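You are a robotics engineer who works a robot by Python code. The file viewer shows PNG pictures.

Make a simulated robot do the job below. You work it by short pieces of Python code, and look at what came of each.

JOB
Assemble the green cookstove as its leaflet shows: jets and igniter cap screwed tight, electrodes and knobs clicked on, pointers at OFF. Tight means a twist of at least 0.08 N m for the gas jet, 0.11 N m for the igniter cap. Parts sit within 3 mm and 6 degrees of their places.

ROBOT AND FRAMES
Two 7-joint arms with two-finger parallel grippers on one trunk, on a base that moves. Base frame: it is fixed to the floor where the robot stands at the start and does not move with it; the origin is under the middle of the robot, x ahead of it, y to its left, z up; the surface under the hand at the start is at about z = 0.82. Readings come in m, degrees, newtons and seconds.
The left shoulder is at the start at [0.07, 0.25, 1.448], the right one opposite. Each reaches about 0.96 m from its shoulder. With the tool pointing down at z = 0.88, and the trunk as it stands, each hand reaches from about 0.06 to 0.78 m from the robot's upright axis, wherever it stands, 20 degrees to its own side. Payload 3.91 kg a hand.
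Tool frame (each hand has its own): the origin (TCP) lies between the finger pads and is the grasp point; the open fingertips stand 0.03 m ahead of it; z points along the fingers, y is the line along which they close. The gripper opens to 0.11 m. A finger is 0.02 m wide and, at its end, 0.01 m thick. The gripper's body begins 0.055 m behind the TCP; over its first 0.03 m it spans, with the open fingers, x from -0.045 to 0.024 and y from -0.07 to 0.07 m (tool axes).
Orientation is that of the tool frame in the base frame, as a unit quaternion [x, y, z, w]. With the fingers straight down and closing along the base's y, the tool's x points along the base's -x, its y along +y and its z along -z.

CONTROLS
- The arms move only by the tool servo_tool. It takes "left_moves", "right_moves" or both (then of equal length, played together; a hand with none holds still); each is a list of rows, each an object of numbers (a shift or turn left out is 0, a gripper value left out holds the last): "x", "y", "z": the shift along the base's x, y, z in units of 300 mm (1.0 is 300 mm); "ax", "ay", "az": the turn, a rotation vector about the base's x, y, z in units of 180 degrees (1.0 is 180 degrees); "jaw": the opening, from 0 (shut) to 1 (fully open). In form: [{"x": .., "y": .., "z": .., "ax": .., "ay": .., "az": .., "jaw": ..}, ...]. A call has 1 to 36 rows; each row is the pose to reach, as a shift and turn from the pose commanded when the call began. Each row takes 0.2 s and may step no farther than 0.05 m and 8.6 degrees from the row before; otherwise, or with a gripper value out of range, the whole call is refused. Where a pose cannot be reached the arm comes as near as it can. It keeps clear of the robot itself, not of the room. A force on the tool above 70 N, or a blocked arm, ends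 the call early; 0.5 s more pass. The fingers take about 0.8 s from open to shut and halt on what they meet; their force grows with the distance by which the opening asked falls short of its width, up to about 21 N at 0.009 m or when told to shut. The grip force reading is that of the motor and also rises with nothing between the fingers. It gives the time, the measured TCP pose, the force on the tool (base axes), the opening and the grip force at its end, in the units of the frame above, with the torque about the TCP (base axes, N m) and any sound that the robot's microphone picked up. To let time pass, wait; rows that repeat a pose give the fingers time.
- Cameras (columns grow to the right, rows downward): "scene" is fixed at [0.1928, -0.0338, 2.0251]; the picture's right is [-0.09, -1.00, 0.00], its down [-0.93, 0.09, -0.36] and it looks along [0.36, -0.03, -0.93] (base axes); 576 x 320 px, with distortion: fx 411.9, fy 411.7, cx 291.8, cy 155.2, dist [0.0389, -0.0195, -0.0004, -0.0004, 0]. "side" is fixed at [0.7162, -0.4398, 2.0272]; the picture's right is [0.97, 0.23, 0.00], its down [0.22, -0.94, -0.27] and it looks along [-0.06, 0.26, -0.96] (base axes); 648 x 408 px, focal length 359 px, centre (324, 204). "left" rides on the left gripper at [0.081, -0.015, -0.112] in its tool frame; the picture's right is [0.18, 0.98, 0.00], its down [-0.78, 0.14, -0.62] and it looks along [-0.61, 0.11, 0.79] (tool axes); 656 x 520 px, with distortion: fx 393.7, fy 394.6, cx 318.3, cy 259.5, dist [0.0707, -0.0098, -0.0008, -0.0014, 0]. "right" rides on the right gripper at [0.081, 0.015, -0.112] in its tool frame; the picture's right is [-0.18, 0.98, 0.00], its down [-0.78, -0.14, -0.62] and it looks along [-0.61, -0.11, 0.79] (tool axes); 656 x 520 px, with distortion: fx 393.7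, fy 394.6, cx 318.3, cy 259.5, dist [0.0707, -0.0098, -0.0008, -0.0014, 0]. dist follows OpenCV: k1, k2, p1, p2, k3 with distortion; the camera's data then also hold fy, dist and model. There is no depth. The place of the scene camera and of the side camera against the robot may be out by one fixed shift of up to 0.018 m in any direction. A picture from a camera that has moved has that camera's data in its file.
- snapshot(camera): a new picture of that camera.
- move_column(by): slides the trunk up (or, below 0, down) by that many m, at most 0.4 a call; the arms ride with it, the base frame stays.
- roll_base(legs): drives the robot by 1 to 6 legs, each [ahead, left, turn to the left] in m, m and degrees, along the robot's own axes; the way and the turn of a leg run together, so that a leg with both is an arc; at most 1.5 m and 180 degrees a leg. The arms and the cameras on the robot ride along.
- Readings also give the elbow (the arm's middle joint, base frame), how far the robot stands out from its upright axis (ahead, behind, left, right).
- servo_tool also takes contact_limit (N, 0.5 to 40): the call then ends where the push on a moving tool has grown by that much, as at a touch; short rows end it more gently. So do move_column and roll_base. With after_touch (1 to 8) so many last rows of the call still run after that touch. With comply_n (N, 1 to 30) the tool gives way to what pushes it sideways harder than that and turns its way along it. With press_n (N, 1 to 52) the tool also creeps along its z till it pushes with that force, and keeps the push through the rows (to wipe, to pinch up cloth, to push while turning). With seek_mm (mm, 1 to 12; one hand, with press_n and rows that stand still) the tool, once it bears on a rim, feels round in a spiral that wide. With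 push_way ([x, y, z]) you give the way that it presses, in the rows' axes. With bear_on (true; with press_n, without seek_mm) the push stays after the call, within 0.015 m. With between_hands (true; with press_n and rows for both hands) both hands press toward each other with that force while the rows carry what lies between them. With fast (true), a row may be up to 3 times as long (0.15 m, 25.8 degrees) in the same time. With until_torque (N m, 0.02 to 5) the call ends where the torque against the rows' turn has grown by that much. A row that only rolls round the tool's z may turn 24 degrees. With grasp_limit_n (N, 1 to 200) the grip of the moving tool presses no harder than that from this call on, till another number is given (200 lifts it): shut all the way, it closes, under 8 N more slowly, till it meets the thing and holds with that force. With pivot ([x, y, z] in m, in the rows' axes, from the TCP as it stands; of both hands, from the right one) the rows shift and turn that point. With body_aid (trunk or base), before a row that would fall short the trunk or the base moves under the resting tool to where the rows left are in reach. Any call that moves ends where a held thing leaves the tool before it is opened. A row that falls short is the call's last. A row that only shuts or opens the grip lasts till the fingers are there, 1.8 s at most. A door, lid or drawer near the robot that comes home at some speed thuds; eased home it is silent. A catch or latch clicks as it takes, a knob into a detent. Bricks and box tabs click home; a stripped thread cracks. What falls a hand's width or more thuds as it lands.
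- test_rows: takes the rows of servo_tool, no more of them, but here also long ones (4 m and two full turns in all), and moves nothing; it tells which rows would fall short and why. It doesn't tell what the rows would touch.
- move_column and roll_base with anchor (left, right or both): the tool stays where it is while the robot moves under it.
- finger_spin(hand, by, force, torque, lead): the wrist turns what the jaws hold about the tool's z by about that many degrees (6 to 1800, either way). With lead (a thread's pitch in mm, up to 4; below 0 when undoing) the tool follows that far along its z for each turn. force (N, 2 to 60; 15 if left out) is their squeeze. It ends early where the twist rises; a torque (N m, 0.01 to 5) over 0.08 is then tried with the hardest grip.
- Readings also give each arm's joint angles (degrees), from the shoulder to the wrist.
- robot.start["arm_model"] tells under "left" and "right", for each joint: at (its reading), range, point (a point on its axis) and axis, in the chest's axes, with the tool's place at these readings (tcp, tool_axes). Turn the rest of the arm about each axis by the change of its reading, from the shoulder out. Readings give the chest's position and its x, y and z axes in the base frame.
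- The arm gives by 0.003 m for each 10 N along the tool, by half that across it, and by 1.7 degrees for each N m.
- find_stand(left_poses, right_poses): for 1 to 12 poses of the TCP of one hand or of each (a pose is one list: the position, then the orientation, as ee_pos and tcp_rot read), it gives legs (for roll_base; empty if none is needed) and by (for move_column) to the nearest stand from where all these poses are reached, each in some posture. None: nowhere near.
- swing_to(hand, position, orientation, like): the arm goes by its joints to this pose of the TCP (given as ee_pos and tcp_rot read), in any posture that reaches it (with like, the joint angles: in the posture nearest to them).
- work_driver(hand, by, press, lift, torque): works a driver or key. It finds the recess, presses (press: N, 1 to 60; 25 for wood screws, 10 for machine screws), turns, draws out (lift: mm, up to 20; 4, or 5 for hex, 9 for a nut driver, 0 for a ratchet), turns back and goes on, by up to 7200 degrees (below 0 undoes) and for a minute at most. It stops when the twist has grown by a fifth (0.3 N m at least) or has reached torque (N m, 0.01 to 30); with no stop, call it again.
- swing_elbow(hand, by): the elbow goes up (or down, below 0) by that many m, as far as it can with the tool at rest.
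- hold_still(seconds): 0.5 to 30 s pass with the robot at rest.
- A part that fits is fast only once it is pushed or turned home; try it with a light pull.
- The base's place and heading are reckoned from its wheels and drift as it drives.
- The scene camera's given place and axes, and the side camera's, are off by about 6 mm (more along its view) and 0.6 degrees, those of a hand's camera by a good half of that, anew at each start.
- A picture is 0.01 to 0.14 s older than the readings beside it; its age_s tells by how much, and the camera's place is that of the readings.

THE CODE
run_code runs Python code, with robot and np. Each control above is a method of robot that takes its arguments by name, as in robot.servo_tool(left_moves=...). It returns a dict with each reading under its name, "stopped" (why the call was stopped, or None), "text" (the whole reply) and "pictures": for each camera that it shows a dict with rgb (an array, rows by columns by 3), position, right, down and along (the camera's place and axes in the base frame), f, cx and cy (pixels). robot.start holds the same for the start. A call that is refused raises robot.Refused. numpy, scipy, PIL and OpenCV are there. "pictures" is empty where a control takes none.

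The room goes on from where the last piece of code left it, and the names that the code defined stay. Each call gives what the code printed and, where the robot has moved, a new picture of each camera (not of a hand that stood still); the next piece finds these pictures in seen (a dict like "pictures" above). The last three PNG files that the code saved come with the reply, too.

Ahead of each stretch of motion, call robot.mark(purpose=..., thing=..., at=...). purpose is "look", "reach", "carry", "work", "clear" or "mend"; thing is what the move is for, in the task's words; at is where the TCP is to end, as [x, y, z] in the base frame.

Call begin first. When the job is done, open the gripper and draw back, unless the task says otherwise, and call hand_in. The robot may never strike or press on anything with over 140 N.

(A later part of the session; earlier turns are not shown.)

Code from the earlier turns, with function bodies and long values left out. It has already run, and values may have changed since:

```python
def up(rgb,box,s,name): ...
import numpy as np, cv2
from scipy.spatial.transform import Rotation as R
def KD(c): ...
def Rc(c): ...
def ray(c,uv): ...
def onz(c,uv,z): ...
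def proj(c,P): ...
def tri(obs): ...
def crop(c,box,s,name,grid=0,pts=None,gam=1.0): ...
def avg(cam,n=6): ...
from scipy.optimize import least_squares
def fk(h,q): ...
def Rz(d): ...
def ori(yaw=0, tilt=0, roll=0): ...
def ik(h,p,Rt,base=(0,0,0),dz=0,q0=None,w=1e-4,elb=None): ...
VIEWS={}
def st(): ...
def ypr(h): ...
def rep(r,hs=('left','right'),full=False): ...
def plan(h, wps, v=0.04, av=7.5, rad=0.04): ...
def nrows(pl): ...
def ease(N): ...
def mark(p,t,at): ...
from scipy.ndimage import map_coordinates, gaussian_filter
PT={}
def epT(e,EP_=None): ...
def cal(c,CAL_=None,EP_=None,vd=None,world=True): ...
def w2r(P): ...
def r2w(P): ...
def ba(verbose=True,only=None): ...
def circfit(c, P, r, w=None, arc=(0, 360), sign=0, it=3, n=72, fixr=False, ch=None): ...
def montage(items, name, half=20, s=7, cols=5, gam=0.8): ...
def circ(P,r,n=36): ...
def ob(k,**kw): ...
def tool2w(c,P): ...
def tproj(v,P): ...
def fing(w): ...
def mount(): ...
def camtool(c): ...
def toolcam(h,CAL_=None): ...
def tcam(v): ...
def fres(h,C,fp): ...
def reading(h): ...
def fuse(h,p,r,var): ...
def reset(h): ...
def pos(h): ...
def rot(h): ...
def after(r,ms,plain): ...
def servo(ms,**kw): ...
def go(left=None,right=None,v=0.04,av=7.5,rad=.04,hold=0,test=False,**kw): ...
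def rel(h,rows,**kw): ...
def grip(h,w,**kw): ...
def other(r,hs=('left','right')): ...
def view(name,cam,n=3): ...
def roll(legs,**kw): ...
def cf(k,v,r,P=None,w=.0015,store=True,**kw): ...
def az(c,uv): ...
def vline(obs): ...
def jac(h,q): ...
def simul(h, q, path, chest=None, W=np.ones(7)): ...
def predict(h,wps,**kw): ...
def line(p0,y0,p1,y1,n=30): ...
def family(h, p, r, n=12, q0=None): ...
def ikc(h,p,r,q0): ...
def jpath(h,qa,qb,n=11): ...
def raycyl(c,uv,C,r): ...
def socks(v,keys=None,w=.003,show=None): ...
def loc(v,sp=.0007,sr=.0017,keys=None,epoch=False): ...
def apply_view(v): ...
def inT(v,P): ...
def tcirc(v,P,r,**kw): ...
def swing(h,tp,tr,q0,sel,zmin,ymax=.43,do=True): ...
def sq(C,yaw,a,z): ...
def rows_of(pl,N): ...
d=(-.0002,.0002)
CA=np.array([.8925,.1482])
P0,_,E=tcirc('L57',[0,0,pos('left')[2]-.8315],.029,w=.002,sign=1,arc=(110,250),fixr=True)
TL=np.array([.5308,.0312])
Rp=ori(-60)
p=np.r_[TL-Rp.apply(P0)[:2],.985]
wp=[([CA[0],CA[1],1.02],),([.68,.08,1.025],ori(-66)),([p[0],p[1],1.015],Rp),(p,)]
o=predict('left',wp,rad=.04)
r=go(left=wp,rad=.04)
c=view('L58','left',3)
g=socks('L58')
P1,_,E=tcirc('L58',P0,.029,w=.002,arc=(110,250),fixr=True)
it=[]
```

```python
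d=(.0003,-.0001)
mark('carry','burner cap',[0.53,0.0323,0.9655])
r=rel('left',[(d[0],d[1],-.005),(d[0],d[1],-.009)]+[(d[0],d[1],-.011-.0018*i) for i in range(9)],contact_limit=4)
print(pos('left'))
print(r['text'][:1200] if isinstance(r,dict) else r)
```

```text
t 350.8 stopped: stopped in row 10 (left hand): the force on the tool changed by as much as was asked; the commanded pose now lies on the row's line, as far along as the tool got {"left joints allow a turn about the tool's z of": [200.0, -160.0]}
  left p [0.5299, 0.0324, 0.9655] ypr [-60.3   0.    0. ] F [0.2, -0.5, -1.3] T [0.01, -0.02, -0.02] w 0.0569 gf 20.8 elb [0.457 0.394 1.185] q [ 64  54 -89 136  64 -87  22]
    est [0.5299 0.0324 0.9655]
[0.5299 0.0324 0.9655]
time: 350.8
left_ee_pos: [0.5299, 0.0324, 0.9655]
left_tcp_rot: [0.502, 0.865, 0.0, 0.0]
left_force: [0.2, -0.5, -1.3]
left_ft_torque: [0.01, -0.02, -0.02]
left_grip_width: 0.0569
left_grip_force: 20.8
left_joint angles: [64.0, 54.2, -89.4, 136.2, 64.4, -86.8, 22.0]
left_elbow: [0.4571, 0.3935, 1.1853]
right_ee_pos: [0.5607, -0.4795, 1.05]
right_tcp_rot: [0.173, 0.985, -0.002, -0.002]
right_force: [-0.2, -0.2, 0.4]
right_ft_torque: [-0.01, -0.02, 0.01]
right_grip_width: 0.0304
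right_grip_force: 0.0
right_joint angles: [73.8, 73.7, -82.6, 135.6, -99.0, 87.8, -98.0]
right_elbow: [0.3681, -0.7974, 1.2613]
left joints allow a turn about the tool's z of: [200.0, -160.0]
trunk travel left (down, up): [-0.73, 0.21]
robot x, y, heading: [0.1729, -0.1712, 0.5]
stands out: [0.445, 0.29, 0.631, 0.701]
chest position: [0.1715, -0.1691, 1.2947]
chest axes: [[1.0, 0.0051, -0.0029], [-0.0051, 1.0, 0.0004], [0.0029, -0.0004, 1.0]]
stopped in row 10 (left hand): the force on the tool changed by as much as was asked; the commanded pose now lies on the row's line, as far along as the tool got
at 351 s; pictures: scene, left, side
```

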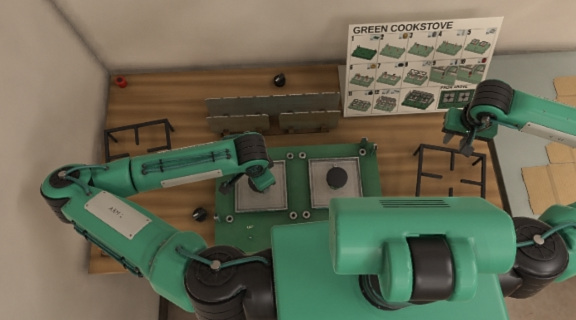

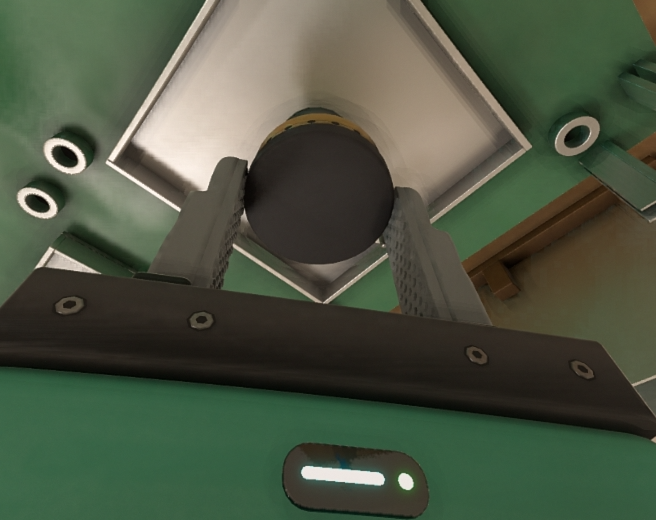

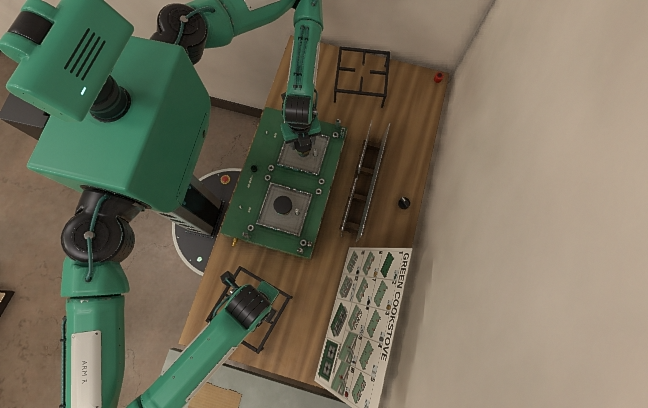

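```python
mark('clear','burner cap',[0.53,0.0324,1.03])
grip('left',.076)
r=rel('left',[(0,0,.02),(0,0,.045),(0,0,.065)])
view('L59','left')
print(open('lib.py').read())
```

```text
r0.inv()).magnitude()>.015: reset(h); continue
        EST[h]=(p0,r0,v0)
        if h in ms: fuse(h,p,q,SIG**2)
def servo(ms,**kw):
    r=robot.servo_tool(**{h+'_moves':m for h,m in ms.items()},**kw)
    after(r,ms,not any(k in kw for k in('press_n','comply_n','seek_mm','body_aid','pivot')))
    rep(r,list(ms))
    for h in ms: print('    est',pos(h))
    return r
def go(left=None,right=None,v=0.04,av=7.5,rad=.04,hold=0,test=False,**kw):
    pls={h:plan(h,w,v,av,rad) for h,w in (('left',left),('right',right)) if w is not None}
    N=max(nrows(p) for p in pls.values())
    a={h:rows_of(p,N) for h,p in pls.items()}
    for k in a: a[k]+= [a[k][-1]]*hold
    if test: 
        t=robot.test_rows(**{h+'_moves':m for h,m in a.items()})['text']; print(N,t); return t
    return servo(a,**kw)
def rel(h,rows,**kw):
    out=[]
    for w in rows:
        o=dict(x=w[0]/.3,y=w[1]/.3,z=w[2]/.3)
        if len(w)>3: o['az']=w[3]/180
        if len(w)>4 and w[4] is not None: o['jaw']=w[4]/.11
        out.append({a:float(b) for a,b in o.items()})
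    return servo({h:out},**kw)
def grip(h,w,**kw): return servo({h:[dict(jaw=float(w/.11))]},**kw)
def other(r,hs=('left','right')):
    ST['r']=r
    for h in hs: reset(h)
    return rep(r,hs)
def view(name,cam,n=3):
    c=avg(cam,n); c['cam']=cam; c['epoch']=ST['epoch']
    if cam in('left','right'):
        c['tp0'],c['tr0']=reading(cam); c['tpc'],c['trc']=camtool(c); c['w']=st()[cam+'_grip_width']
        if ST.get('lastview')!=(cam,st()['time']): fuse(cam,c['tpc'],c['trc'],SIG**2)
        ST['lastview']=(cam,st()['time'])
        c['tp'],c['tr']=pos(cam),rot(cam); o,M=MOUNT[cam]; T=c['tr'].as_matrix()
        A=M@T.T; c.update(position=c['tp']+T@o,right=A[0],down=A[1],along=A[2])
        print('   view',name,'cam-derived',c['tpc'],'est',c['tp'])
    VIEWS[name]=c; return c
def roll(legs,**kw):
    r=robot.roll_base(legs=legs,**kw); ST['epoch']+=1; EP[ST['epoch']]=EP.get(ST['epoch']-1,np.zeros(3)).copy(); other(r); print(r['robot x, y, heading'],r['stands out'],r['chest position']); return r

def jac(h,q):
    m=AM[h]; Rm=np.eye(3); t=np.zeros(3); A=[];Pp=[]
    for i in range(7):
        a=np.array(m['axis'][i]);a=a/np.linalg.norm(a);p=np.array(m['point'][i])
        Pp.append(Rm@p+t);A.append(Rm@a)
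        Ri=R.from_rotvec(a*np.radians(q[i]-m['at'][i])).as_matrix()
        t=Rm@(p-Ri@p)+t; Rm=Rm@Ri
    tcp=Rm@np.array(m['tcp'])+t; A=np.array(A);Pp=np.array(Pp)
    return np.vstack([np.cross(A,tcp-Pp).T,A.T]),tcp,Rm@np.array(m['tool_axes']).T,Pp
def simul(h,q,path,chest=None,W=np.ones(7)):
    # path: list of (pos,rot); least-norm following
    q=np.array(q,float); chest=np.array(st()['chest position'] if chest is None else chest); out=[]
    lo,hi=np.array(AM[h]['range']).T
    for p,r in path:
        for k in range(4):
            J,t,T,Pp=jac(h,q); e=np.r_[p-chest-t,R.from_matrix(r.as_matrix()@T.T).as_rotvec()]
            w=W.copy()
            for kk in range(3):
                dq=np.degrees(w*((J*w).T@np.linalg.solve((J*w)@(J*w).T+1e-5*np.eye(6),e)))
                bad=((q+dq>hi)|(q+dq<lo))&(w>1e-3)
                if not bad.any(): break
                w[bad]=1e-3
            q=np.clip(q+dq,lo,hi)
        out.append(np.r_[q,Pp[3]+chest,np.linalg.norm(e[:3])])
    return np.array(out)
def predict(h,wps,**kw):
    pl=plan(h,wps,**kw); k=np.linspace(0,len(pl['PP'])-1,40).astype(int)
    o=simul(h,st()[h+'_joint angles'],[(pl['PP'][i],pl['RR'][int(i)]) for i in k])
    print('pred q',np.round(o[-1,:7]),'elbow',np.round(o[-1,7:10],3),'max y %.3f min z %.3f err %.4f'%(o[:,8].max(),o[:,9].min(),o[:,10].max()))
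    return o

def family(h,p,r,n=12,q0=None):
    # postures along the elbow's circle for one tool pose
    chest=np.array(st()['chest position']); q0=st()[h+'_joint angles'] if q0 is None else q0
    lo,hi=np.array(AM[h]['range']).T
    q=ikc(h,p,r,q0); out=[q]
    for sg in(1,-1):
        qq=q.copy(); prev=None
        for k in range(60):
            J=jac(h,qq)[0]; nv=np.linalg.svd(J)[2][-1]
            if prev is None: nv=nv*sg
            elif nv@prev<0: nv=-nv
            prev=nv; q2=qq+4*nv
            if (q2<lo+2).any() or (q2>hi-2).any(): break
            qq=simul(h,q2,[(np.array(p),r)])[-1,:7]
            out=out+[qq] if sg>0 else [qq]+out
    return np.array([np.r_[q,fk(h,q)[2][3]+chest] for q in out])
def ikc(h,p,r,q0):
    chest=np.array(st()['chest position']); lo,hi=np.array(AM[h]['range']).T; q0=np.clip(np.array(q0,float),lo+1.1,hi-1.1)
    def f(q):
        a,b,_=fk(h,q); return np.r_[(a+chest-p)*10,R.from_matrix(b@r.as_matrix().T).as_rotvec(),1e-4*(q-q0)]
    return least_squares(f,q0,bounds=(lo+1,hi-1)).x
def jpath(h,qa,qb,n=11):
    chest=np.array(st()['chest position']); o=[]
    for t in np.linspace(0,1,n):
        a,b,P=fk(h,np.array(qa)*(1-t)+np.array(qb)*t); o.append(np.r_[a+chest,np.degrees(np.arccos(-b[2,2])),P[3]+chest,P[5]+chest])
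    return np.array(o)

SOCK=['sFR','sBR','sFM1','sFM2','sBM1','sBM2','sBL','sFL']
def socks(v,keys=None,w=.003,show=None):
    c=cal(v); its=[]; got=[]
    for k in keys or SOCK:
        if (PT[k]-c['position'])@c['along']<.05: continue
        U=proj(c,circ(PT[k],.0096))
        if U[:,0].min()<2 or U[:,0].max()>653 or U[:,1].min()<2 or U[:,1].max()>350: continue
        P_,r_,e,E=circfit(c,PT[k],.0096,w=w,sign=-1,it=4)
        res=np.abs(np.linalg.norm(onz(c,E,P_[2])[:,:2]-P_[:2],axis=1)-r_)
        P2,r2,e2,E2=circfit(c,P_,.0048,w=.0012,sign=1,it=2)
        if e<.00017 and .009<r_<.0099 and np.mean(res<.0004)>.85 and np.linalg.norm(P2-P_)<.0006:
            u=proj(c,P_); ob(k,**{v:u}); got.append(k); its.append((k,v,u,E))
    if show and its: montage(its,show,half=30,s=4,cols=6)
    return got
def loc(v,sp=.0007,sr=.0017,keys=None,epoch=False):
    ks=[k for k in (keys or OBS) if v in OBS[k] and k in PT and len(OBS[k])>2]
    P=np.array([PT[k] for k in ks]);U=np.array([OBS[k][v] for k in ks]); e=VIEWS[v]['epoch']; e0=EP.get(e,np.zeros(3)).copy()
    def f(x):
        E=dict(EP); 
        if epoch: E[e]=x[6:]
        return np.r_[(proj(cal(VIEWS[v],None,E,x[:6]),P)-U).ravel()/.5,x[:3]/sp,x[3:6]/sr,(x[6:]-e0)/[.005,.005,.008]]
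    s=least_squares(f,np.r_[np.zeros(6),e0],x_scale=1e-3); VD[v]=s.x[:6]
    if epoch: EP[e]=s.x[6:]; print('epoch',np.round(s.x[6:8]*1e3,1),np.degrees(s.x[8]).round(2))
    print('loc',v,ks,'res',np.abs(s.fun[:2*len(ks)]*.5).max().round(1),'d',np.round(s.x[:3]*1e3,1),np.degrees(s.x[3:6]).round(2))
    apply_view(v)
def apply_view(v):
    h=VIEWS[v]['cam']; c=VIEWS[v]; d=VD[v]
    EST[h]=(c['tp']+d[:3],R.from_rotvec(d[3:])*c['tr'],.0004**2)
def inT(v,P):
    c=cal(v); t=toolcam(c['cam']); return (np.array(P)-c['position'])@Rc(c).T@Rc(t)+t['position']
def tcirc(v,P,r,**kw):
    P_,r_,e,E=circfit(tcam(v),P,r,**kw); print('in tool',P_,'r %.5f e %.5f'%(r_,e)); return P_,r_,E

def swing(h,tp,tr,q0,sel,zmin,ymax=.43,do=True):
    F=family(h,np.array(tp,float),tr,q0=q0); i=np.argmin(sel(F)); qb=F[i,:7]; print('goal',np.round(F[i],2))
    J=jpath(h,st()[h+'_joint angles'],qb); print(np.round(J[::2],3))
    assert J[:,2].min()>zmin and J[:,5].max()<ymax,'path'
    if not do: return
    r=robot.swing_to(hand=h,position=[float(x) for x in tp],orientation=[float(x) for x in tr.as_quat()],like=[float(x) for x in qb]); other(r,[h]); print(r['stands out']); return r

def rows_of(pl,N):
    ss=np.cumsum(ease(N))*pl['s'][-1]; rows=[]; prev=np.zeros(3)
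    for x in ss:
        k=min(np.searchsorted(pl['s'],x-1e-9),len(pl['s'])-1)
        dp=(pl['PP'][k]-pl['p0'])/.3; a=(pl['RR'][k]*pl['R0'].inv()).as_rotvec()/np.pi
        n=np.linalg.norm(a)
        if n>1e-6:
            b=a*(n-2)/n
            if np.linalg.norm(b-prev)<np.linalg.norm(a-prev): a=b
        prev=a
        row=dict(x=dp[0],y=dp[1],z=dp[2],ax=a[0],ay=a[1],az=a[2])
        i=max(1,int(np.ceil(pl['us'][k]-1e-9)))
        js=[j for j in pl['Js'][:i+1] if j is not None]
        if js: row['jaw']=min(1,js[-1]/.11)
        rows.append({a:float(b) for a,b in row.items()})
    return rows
at 353 s; pictures: scene, left, side
```

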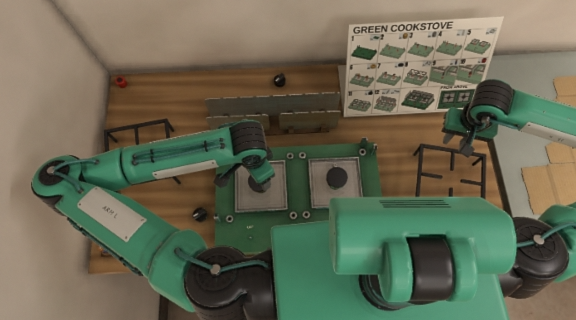

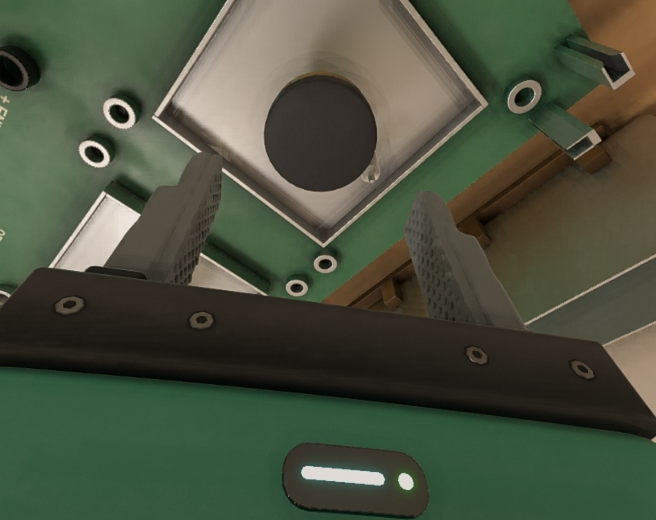

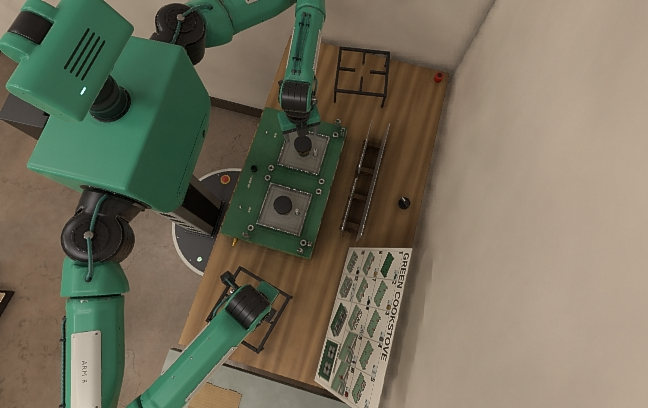

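```python
s=open('lib.py').read()
import os
print(sorted(os.listdir('.')))
print(list(VIEWS))
for k,v in VIEWS.items():
    if 'tp' in v: print(k,np.round(v['tp'],3),np.round((v['tr']*ori(0).inv()).as_euler('ZYX',degrees=True)),v['epoch'])
from PIL import Image
Image.fromarray(np.clip(VIEWS['R7']['rgb'],0,255).astype('uint8')).resize((1312,1040),Image.LANCZOS).save('a.png')
```

```text
['.link', '.mark', '.new', '.shown', 'a.png', 'b.png', 'c.png', 'lib.py', 'now.json', 'pics', 'printed.txt']
['S0', 'D0', 'L0', 'R0', 'L1', 'R1', 'R2', 'L2', 'L3', 'L4', 'L5', 'L6', 'L7', 'L8', 'L9', 'L10', 'L11', 'L12', 'L13', 'L14', 'L15', 'L16', 'L17', 'L18', 'L19', 'L20', 'L21', 'R3', 'R4', 'R5', 'L22', 'L23', 'L24', 'L25', 'L26', 'L27', 'L28', 'L29', 'L30', 'L31', 'L32', 'L33', 'L34', 'L35', 'L36', 'L37', 'L38', 'L39', 'L40', 'L41', 'L42', 'L43', 'L44', 'R6', 'L45', 'R7', 'L46', 'L47', 'L48', 'L49', 'L50', 'L51', 'L52', 'L53', 'L54', 'L55', 'L56', 'L57', 'L58', 'L59']
L0 [0.6   0.344 1.137] [0. 0. 0.] 0
R0 [ 0.395 -0.153  1.12 ] [-0.  0. -0.] 0
L1 [0.766 0.179 1.136] [ 0.  0. -0.] 1
R1 [ 0.564 -0.321  1.121] [0. 0. 0.] 1
R2 [ 0.639 -0.42   1.111] [  8. -33.  -0.] 1
L2 [0.53  0.16  1.039] [-0.  0.  0.] 1
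L3 [0.555 0.209 0.913] [72.  0. -0.] 1
L4 [0.556 0.212 0.853] [72. -0. -0.] 1
L5 [0.531 0.032 0.955] [72. -0. -0.] 1
L6 [0.531 0.031 0.926] [72. -0.  0.] 1
L7 [0.53  0.031 0.924] [132.  -0.  -0.] 1
L8 [0.531 0.031 0.923] [-103.   -0.   -1.] 1
L9 [0.531 0.031 0.924] [-122.   -0.   -1.] 1
L10 [0.477 0.44  0.985] [ 90. -10.   0.] 1
L11 [0.468 0.466 0.895] [ 62. -20.   0.] 1
L12 [0.474 0.48  0.853] [ 62. -20.  -0.] 1
L13 [ 0.513 -0.18   0.951] [ -0. -20.   0.] 1
L14 [ 0.515 -0.18   0.929] [ -0. -20.   0.] 1
L15 [ 0.514 -0.181  0.923] [ -0. -20.  -0.] 1
L16 [ 0.522 -0.18   0.924] [0. 0. 0.] 1
L17 [ 0.523 -0.182  0.925] [120.   1.   0.] 1
L18 [ 0.523 -0.18   0.922] [-140.   -0.   -0.] 1
L19 [0.62  0.207 0.914] [-90.   0.   0.] 1
L20 [0.53  0.032 0.976] [-123.   -0.    0.] 1
L21 [0.393 0.218 0.965] [-20.   0.  -0.] 1
R3 [ 0.702 -0.335  0.915] [-11.   0.  -0.] 1
R4 [ 0.522 -0.179  0.973] [0. 0. 0.] 1
R5 [ 0.461 -0.459  1.09 ] [ 0. -0. -0.] 1
L22 [0.393 0.22  0.87 ] [-20.   0.   0.] 1
L23 [0.572 0.028 0.962] [-2.  0. -0.] 1
L24 [0.572 0.029 0.932] [-2.  0.  0.] 1
L25 [0.83  0.191 0.925] [15.  0.  0.] 1
L26 [0.829 0.19  0.873] [15.  0.  0.] 1
L27 [ 0.564 -0.184  0.963] [-2. -0.  0.] 1
L28 [ 0.564 -0.181  0.933] [-2.  0. -0.] 1
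L29 [ 0.561 -0.175  1.012] [-2.  0. -0.] 1
L30 [0.455 0.283 1.031] [ 5. -0. -0.] 1
L31 [0.455 0.283 0.854] [5. 0. 0.] 1
L32 [0.455 0.284 0.899] [5. 0. 0.] 1
L33 [0.46  0.036 0.971] [-92.   0.   0.] 1
L34 [0.462 0.032 0.957] [-93.   0.  -0.] 1
L35 [0.46  0.035 0.958] [-93.   0.  -0.] 1
L36 [0.461 0.033 0.914] [-92.   0.   0.] 1
L37 [0.806 0.304 0.9  ] [-91.  -0.  -0.] 1
L38 [0.805 0.304 0.855] [-92.   0.  -0.] 1
L39 [ 0.527 -0.11   0.963] [177.  -0.   0.] 1
L40 [ 0.526 -0.11   0.948] [177.  -0.   1.] 1
L41 [ 0.527 -0.111  0.951] [177.  -0.   1.] 1
L42 [ 0.527 -0.111  0.957] [177.  -0.  -0.] 1
L43 [ 0.528 -0.111  0.915] [177.  -0.   0.] 1
L44 [0.824 0.425 1.12 ] [-0.  0. -0.] 1
R6 [ 0.561 -0.478  1.2  ] [-20.   0.  -0.] 1
L45 [0.824 0.423 0.971] [-0.  0. -0.] 1
R7 [ 0.561 -0.479  1.052] [-20.   0.  -0.] 1
L46 [0.835 0.437 0.857] [0. 0. 0.] 1
L47 [0.835 0.437 0.857] [0. 0. 0.] 1
L48 [0.53  0.032 0.973] [-2. -0. -0.] 1
L49 [0.53  0.032 0.951] [-2. -0. -0.] 1
L50 [ 0.875 -0.161  0.936] [-88.  -8.  -0.] 1
L51 [ 0.877 -0.17   0.856] [-88.  -8.   0.] 1
L52 [ 0.52  -0.178  0.972] [-15.  -8.   0.] 1
L53 [0.874 0.046 0.909] [-90.  -0.  -0.] 1
L54 [0.874 0.045 0.855] [-90.  -0.  -0.] 1
L55 [ 0.521 -0.181  0.984] [-60.  -0.   0.] 1
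L56 [0.894 0.148 0.907] [-75.  -0.  -0.] 1
L57 [0.893 0.148 0.855] [-75.  -0.  -0.] 1
L58 [0.53  0.033 0.986] [-60.   0.  -0.] 1
L59 [0.53  0.031 1.03 ] [-60.   0.  -0.] 1
at 353 s; pictures: a.png
```

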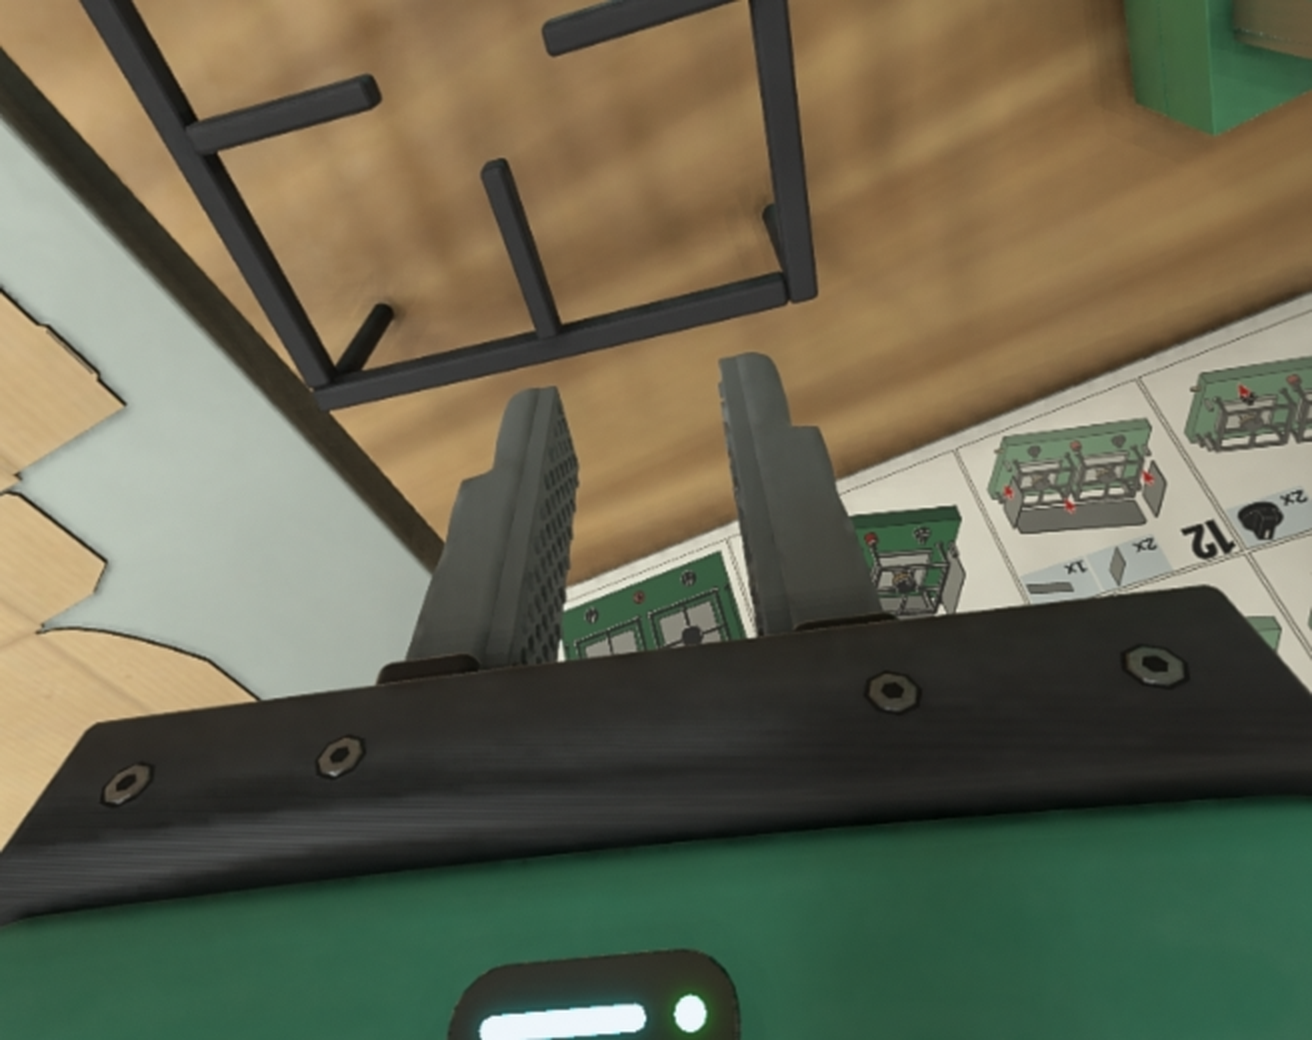

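```python
for n,f in (('R5','a.png'),('R6','b.png')):
    Image.fromarray(np.clip(VIEWS[n]['rgb'],0,255).astype('uint8')).resize((1312,1040),Image.LANCZOS).save(f)
i=s.find('def crop'); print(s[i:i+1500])
i=s.find('def circfit'); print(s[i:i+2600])
i=s.find('def proj'); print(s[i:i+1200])
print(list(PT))
```

```text
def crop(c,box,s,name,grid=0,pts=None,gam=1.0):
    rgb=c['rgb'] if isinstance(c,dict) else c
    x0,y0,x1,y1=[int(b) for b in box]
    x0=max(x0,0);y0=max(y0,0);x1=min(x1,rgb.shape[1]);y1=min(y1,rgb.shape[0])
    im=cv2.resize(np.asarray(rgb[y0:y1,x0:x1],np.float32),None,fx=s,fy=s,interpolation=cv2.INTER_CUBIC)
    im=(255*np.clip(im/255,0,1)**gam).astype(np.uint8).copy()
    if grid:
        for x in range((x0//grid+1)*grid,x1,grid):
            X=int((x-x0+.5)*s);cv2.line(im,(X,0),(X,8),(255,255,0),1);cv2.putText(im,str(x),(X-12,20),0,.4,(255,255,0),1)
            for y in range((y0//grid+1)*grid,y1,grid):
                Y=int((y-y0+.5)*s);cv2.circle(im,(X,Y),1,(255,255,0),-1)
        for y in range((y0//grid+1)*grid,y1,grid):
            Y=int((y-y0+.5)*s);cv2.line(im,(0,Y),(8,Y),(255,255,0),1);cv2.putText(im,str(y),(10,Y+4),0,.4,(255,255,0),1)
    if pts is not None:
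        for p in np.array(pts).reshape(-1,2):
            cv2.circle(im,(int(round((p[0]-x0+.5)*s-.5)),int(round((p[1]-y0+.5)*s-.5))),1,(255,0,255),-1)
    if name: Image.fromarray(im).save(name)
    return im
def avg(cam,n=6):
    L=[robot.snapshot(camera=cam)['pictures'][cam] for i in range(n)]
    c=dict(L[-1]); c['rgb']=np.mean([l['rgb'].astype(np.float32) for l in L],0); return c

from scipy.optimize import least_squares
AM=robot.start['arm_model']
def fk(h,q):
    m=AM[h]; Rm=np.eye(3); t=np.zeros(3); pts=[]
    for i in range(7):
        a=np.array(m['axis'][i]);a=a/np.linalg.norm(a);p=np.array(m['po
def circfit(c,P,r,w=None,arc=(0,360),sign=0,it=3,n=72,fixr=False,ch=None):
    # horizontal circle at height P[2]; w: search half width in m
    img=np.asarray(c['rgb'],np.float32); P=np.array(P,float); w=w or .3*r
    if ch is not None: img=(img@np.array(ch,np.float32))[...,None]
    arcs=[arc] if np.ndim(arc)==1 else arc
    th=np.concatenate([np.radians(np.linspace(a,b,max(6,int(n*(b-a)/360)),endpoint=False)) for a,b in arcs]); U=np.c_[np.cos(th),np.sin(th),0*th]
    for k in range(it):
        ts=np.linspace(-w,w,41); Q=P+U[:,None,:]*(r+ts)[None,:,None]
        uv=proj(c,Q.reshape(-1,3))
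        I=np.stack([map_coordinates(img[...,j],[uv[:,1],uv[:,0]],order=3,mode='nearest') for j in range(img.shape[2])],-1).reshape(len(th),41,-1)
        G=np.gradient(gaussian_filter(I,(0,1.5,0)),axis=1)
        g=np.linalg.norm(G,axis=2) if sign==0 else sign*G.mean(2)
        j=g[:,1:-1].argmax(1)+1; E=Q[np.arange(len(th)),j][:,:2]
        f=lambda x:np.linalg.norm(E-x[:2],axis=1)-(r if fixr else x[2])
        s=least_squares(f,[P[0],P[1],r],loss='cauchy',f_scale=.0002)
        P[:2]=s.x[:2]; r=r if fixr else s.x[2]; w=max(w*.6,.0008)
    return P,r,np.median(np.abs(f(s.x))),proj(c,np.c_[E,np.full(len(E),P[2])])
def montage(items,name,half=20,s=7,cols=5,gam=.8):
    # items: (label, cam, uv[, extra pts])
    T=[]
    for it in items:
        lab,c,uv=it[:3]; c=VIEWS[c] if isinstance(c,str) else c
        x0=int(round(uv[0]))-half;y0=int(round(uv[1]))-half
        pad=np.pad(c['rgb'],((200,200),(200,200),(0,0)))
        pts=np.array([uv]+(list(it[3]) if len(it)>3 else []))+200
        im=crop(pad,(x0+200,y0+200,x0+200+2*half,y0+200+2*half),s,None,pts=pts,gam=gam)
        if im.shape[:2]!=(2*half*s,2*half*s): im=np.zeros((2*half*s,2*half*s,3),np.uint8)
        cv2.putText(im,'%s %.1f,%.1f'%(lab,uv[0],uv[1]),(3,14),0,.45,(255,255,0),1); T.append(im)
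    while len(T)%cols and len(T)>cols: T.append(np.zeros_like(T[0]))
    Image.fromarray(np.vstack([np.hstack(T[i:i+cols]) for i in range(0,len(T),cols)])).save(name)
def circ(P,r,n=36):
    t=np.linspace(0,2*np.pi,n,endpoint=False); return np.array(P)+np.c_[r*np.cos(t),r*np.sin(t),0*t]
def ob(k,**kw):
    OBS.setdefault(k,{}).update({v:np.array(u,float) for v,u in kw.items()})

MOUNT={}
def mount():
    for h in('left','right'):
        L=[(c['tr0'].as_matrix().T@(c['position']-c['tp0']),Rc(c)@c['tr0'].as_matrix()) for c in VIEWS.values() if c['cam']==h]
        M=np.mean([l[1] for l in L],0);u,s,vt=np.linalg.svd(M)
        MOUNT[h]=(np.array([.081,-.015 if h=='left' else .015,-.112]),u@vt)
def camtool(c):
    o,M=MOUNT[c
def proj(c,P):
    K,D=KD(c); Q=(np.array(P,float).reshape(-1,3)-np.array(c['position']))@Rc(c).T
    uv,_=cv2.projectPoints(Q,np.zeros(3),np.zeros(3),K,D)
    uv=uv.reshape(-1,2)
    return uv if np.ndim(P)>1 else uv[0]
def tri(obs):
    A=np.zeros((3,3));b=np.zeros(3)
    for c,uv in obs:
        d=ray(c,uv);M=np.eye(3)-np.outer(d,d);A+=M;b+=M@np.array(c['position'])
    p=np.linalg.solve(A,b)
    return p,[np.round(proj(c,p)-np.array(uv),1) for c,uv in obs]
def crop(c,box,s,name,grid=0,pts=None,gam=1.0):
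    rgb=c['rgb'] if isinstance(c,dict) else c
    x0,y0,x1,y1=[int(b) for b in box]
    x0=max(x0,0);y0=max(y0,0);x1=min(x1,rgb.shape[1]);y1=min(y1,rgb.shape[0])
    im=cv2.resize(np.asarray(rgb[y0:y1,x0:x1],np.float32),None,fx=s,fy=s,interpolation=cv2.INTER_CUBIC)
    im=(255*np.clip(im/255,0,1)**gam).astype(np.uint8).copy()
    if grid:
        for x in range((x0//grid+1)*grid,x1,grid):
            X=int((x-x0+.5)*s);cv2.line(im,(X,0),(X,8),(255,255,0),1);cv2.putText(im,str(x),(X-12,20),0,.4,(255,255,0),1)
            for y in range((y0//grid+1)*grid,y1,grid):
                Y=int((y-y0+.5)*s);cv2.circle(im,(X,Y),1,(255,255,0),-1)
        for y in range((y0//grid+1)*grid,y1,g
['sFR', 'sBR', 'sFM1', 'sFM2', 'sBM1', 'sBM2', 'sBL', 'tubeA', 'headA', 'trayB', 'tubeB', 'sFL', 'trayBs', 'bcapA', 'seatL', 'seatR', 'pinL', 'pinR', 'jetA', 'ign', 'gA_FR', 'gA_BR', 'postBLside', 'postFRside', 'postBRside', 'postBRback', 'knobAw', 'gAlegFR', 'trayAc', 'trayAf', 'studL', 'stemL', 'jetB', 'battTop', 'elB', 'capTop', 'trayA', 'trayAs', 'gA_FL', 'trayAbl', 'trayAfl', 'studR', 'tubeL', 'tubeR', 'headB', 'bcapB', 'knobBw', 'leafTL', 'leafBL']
at 353 s; pictures: a.png, b.png
```

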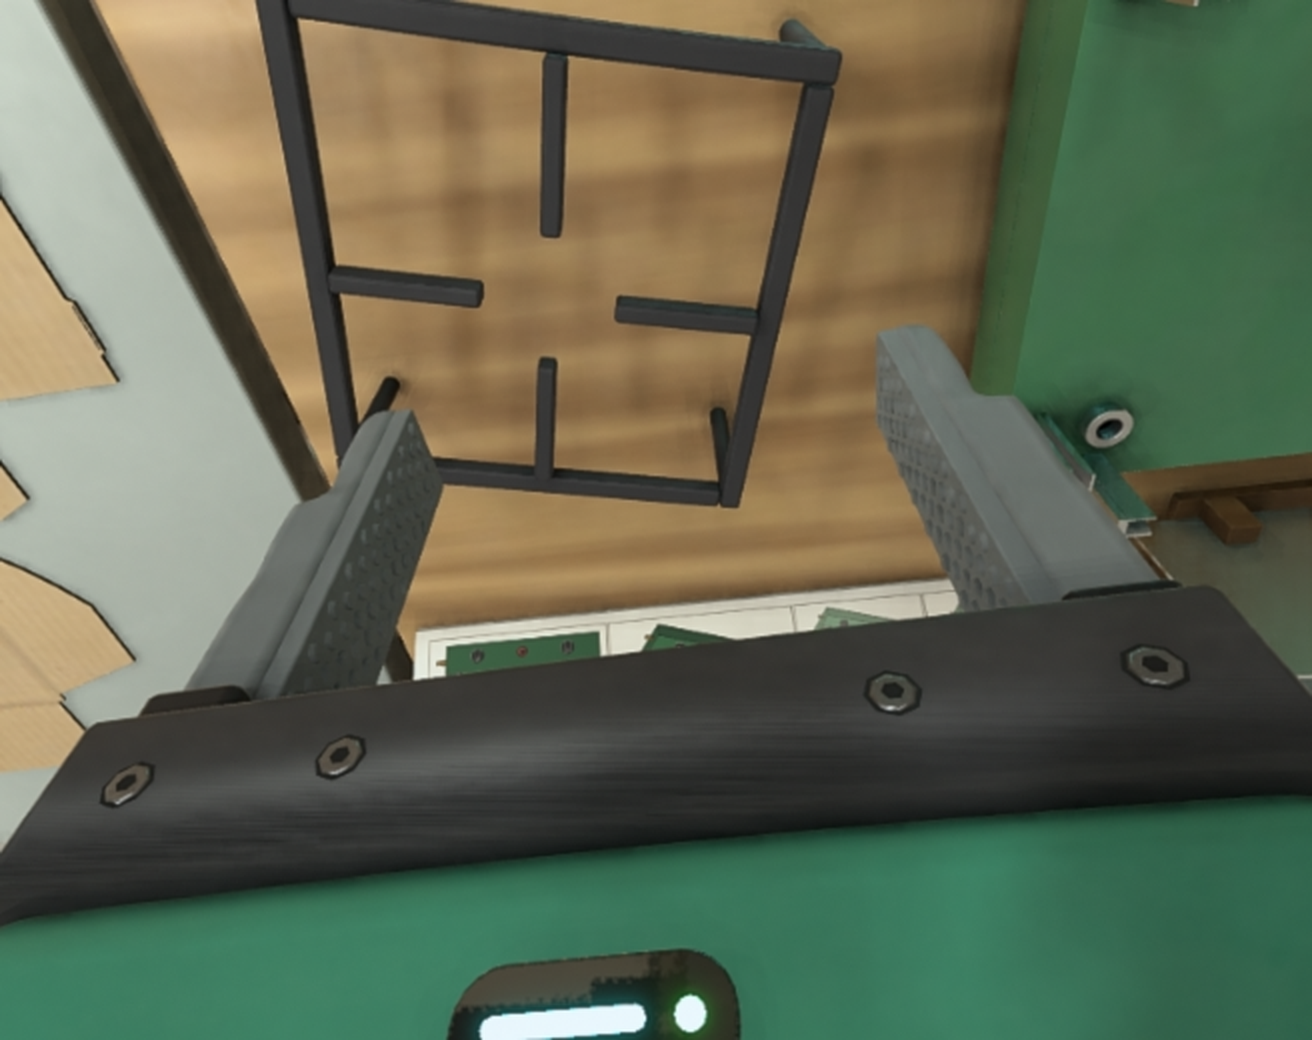

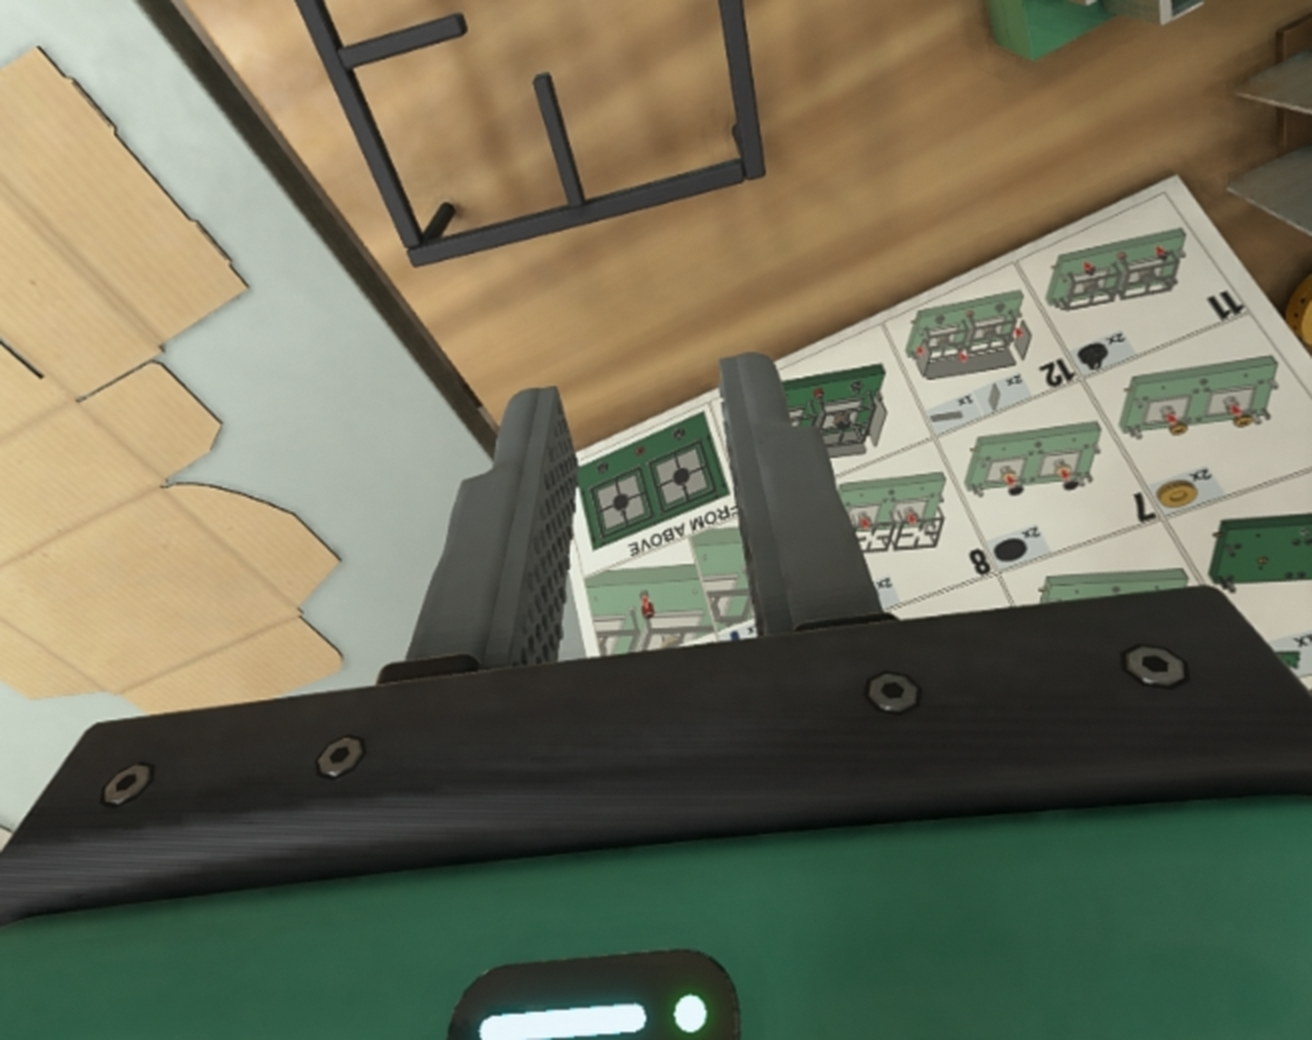

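```python
code='''
from scipy.spatial import ConvexHull
def box(x0,x1,y0,y1,z0,z1): return np.array([[x,y,z] for x in(x0,x1) for y in(y0,y1) for z in(z0,z1)])
def cyl(x,y,r,z0,z1,n=16): return np.vstack([circ([x,y,z0],r,n),circ([x,y,z1],r,n)])
def poseT(p): return R.from_euler('ZYX',p[3:6],degrees=True).as_matrix(),np.array(p[:3])
def grate(p):
    a,wb,hb,ws,hs,ri,rl,L=p[6:14]; M,t=poseT(p); out=[]
    for k in range(4):
        Q=R.from_euler('z',90*k,degrees=True).as_matrix()
        for V in(box(a-wb/2,a+wb/2,-a-wb/2,a+wb/2,-hb,0),box(ri,a,-ws/2,ws/2,-hs,0),cyl(a,a,rl,-L,-hb)):
            out.append(V@Q.T@M.T+t)
    return out
def gmask(cam,w):
    # pixels that the gripper itself covers
    t=toolcam(cam); m=np.zeros((520,656),np.uint8)
    for sg in(1,-1):
        for V in(box(-.011,.011,sg*(w/2-.0005),sg*(w/2+.011),.0,.031),box(-.012,.012,sg*(w/2-.0005),sg*(w/2+.016),-.06,.014)):
            cv2.fillConvexPoly(m,cv2.convexHull(np.round(proj(t,V)).astype(np.int32)),1)
    pl=[(0,355),(600,288),(656,300),(656,520),(0,520)] if cam=='right' else [(0,280),(40,262),(656,340),(656,520),(0,520)]
    cv2.fillPoly(m,[np.array(pl,np.int32)],1)
    return cv2.dilate(m,np.ones((5,5),np.uint8))
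def silfit(model,p,free,cams,W=(8,5,3,2,2),sign=1,step=5,show=None,prior=None,ming=2.,ch=None,gam=.6):
    p=np.array(p,float); free=list(free); sc=np.array([1e-3]*3+[.5]*3+[1e-3]*(len(p)-6))[free]
    imgs=[gaussian_filter(255*(np.clip((np.asarray(c['rgb'],np.float32)@np.array(ch if ch is not None else [1/3]*3)),0,255)/255)**gam,.6) for c in cams]
    masks=[gmask(c['cam'],c.get('w',.11)) if c['cam'] in('left','right') else np.zeros(c['rgb'].shape[:2],np.uint8) for c in cams]
    p00=p.copy()
    for w in W:
        Vs=model(p); off=np.cumsum([0]+[len(V) for V in Vs]); A=np.vstack(Vs); data=[]
        for c,img,m in zip(cams,imgs,masks):
            H,Wd=img.shape; Qc=(A-c['position'])@Rc(c).T; N=Qc[:,:2]/np.maximum(Qc[:,2:],.01)
            hulls=[ConvexHull(N[off[i]:off[i+1]]) for i in range(len(Vs))]; f=c['f']; I=[];J=[];T=[];Nn=[]
            for i,hh in enumerate(hulls):
                vs=hh.vertices
                for a,b in zip(vs,np.roll(vs,-1)):
                    a+=off[i];b+=off[i]; d=N[b]-N[a]; l=np.linalg.norm(d)*f
                    if l<4: continue
                    n=np.array([d[1],-d[0]])/np.linalg.norm(d); k=min(200,max(1,int(l/step)))
                    for t in (np.arange(k)+.5)/k:
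                        X=Qc[a]*(1-t)+Qc[b]*t
                        if X[2]<.03: continue
                        u=X[:2]/X[2]
                        if np.abs(u).max()>1.0: continue
                        if any((h2.equations@np.r_[u+n*q/f,1]).max()<0 for j,h2 in enumerate(hulls) if j!=i for q in(.5,3)): continue
                        I.append(a);J.append(b);T.append(t);Nn.append(n)
            if not I: data.append(None); continue
            I=np.array(I);J=np.array(J);T=np.array(T)[:,None];Nn=np.array(Nn); U=proj(c,A[I]*(1-T)+A[J]*T)
            ok=(U[:,0]>w+1)&(U[:,0]<Wd-w-2)&(U[:,1]>w+1)&(U[:,1]<H-w-2)
            ok[ok]=m[U[ok,1].astype(int),U[ok,0].astype(int)]==0
            I,J,T,Nn,U=I[ok],J[ok],T[ok],Nn[ok],U[ok]
            if not len(I): data.append(None); continue
            ts=np.arange(-w,w+.01,.2); S=U[:,None]+Nn[:,None]*ts[None,:,None]
            G=np.gradient(map_coordinates(img,[S[...,1],S[...,0]],order=3,mode='nearest'),.2,axis=1); G=np.abs(G) if sign==0 else sign*G
            j=G.argmax(1); g=G.max(1); ok=(j>0)&(j<len(ts)-1)&(g>ming); E=S[np.arange(len(j)),j]
            data.append((I[ok],J[ok],T[ok],Nn[ok],E[ok]) if ok.any() else None)
        def fun(x):
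            q=p.copy(); q[free]=x; A=np.vstack(model(q)); r=[]
            for c,d in zip(cams,data):
                if d is None: continue
                I,J,T,Nn,E=d; r.append(((proj(c,A[I]*(1-T)+A[J]*T)-E)*Nn).sum(1))
            r.append((x-p00[free])/sc*.02)
            if prior is not None: r.append(prior(q))
            return np.concatenate(r)
        s=least_squares(fun,p[free],x_scale=sc,loss='cauchy',f_scale=max(.5,w/4)); p[free]=s.x
    cov=np.linalg.pinv(s.jac.T@s.jac); print('fit',np.round(p,4),'n',len(s.fun),'med %.2f'%np.median(np.abs(s.fun)),'sd',np.round(np.sqrt(np.diag(cov))*.5/sc,2))
    if show:
        ims=[]
        for c,d in zip(cams,data):
            A=np.vstack(model(p)); pts=None if d is None else proj(c,A[d[0]]*(1-d[2])+A[d[1]]*d[2])
            im=crop(c,(0,0,656,370),2 if len(cams)<3 else 1.3,None,pts=pts,gam=.7); ims.append(im)
        wd=max(i.shape[1] for i in ims); Image.fromarray(np.vstack([np.pad(i,((0,0),(0,wd-i.shape[1]),(0,0))) for i in ims])).save(show)
    return p
'''
exec(code); open('lib.py','a').write(code)
c=cal('R5')
for u in [(405,33),(366,249),(138,2),(276,118),(273,180),(241,147),(308,154)]: print(u,onz(c,u,.901))
C=onz(c,(274.5,150),.899); print(C)
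pB=silfit(grate,[C[0],C[1],.901,-19,0,0,.0878,.008,.008,.006,.008,.028,.004,.0815],[0,1,3],[cal('R5'),cal('R7')],W=(14,10,6,4))
pB=silfit(grate,pB,[0,1,2,3,6,7,8,9,10,11,12,13],[cal('R5'),cal('R7'),cal('R6')],W=(5,3,2,2),show='a.png')
```

```text
(405, 33) [ 0.4358 -0.3995  0.901 ]
(366, 249) [ 0.6057 -0.4426  0.901 ]
(138, 2) [ 0.3907 -0.5624  0.901 ]
(276, 118) [ 0.4728 -0.4959  0.901 ]
(273, 180) [ 0.5212 -0.5109  0.901 ]
(241, 147) [ 0.4896 -0.5283  0.901 ]
(308, 154) [ 0.5043 -0.4779  0.901 ]
[ 0.4972 -0.5036  0.899 ]
fit [  0.4974  -0.5044   0.901  -16.21     0.       0.       0.0878   0.008    0.008    0.006    0.008    0.028    0.004    0.0815] n 762 med 0.94 sd [0.03 0.03 0.05]
fit [  0.4971  -0.5041   0.9015 -16.1515   0.       0.       0.088    0.0092   0.0081   0.0082   0.0051   0.0258   0.0045   0.073 ] n 976 med 0.37 sd [ 0.04  0.04  0.22  0.04  0.04  0.1   0.28  0.09  0.34  0.18  0.13 27.95]
at 353 s; pictures: a.png
```

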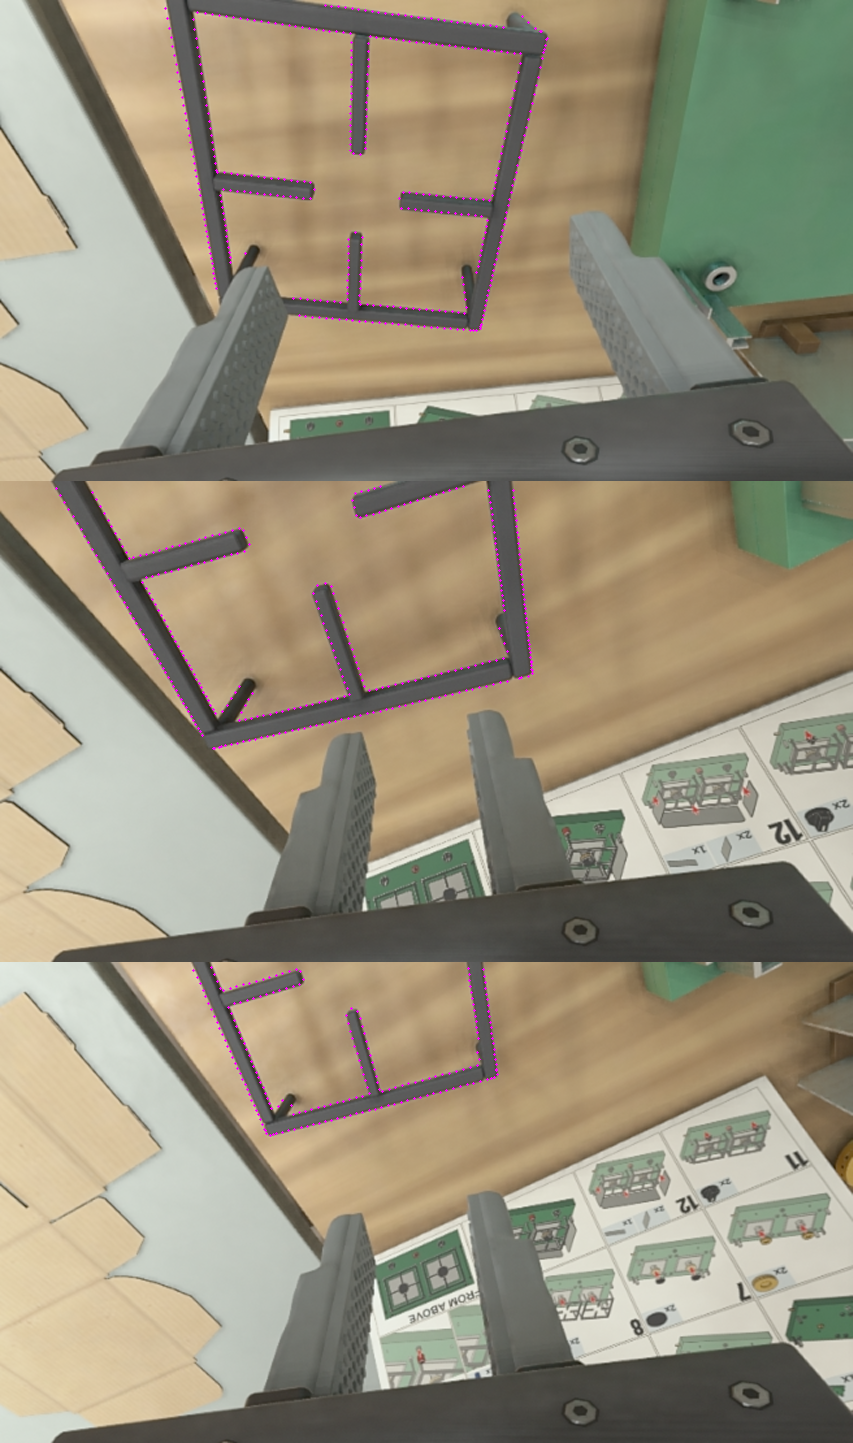

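```python
M,t=poseT(pB)
its=[]
for v in('R5','R7','R6'):
    c=cal(v)
    for sx,sy in((1,1),(1,-1),(-1,1)):
        P=t+M@np.array([sx*.088,sy*.088,-.082]); u=proj(c,P)
        if 0<u[0]<656 and 0<u[1]<400:
            its.append((v+str((sx,sy)),v,u,proj(c,np.vstack([circ(P+[0,0,z],.004,16) for z in(0,.03,.06)]))))
montage(its,'a.png',half=40,s=5,cols=3)
```

```text
at 353 s; pictures: a.png
```

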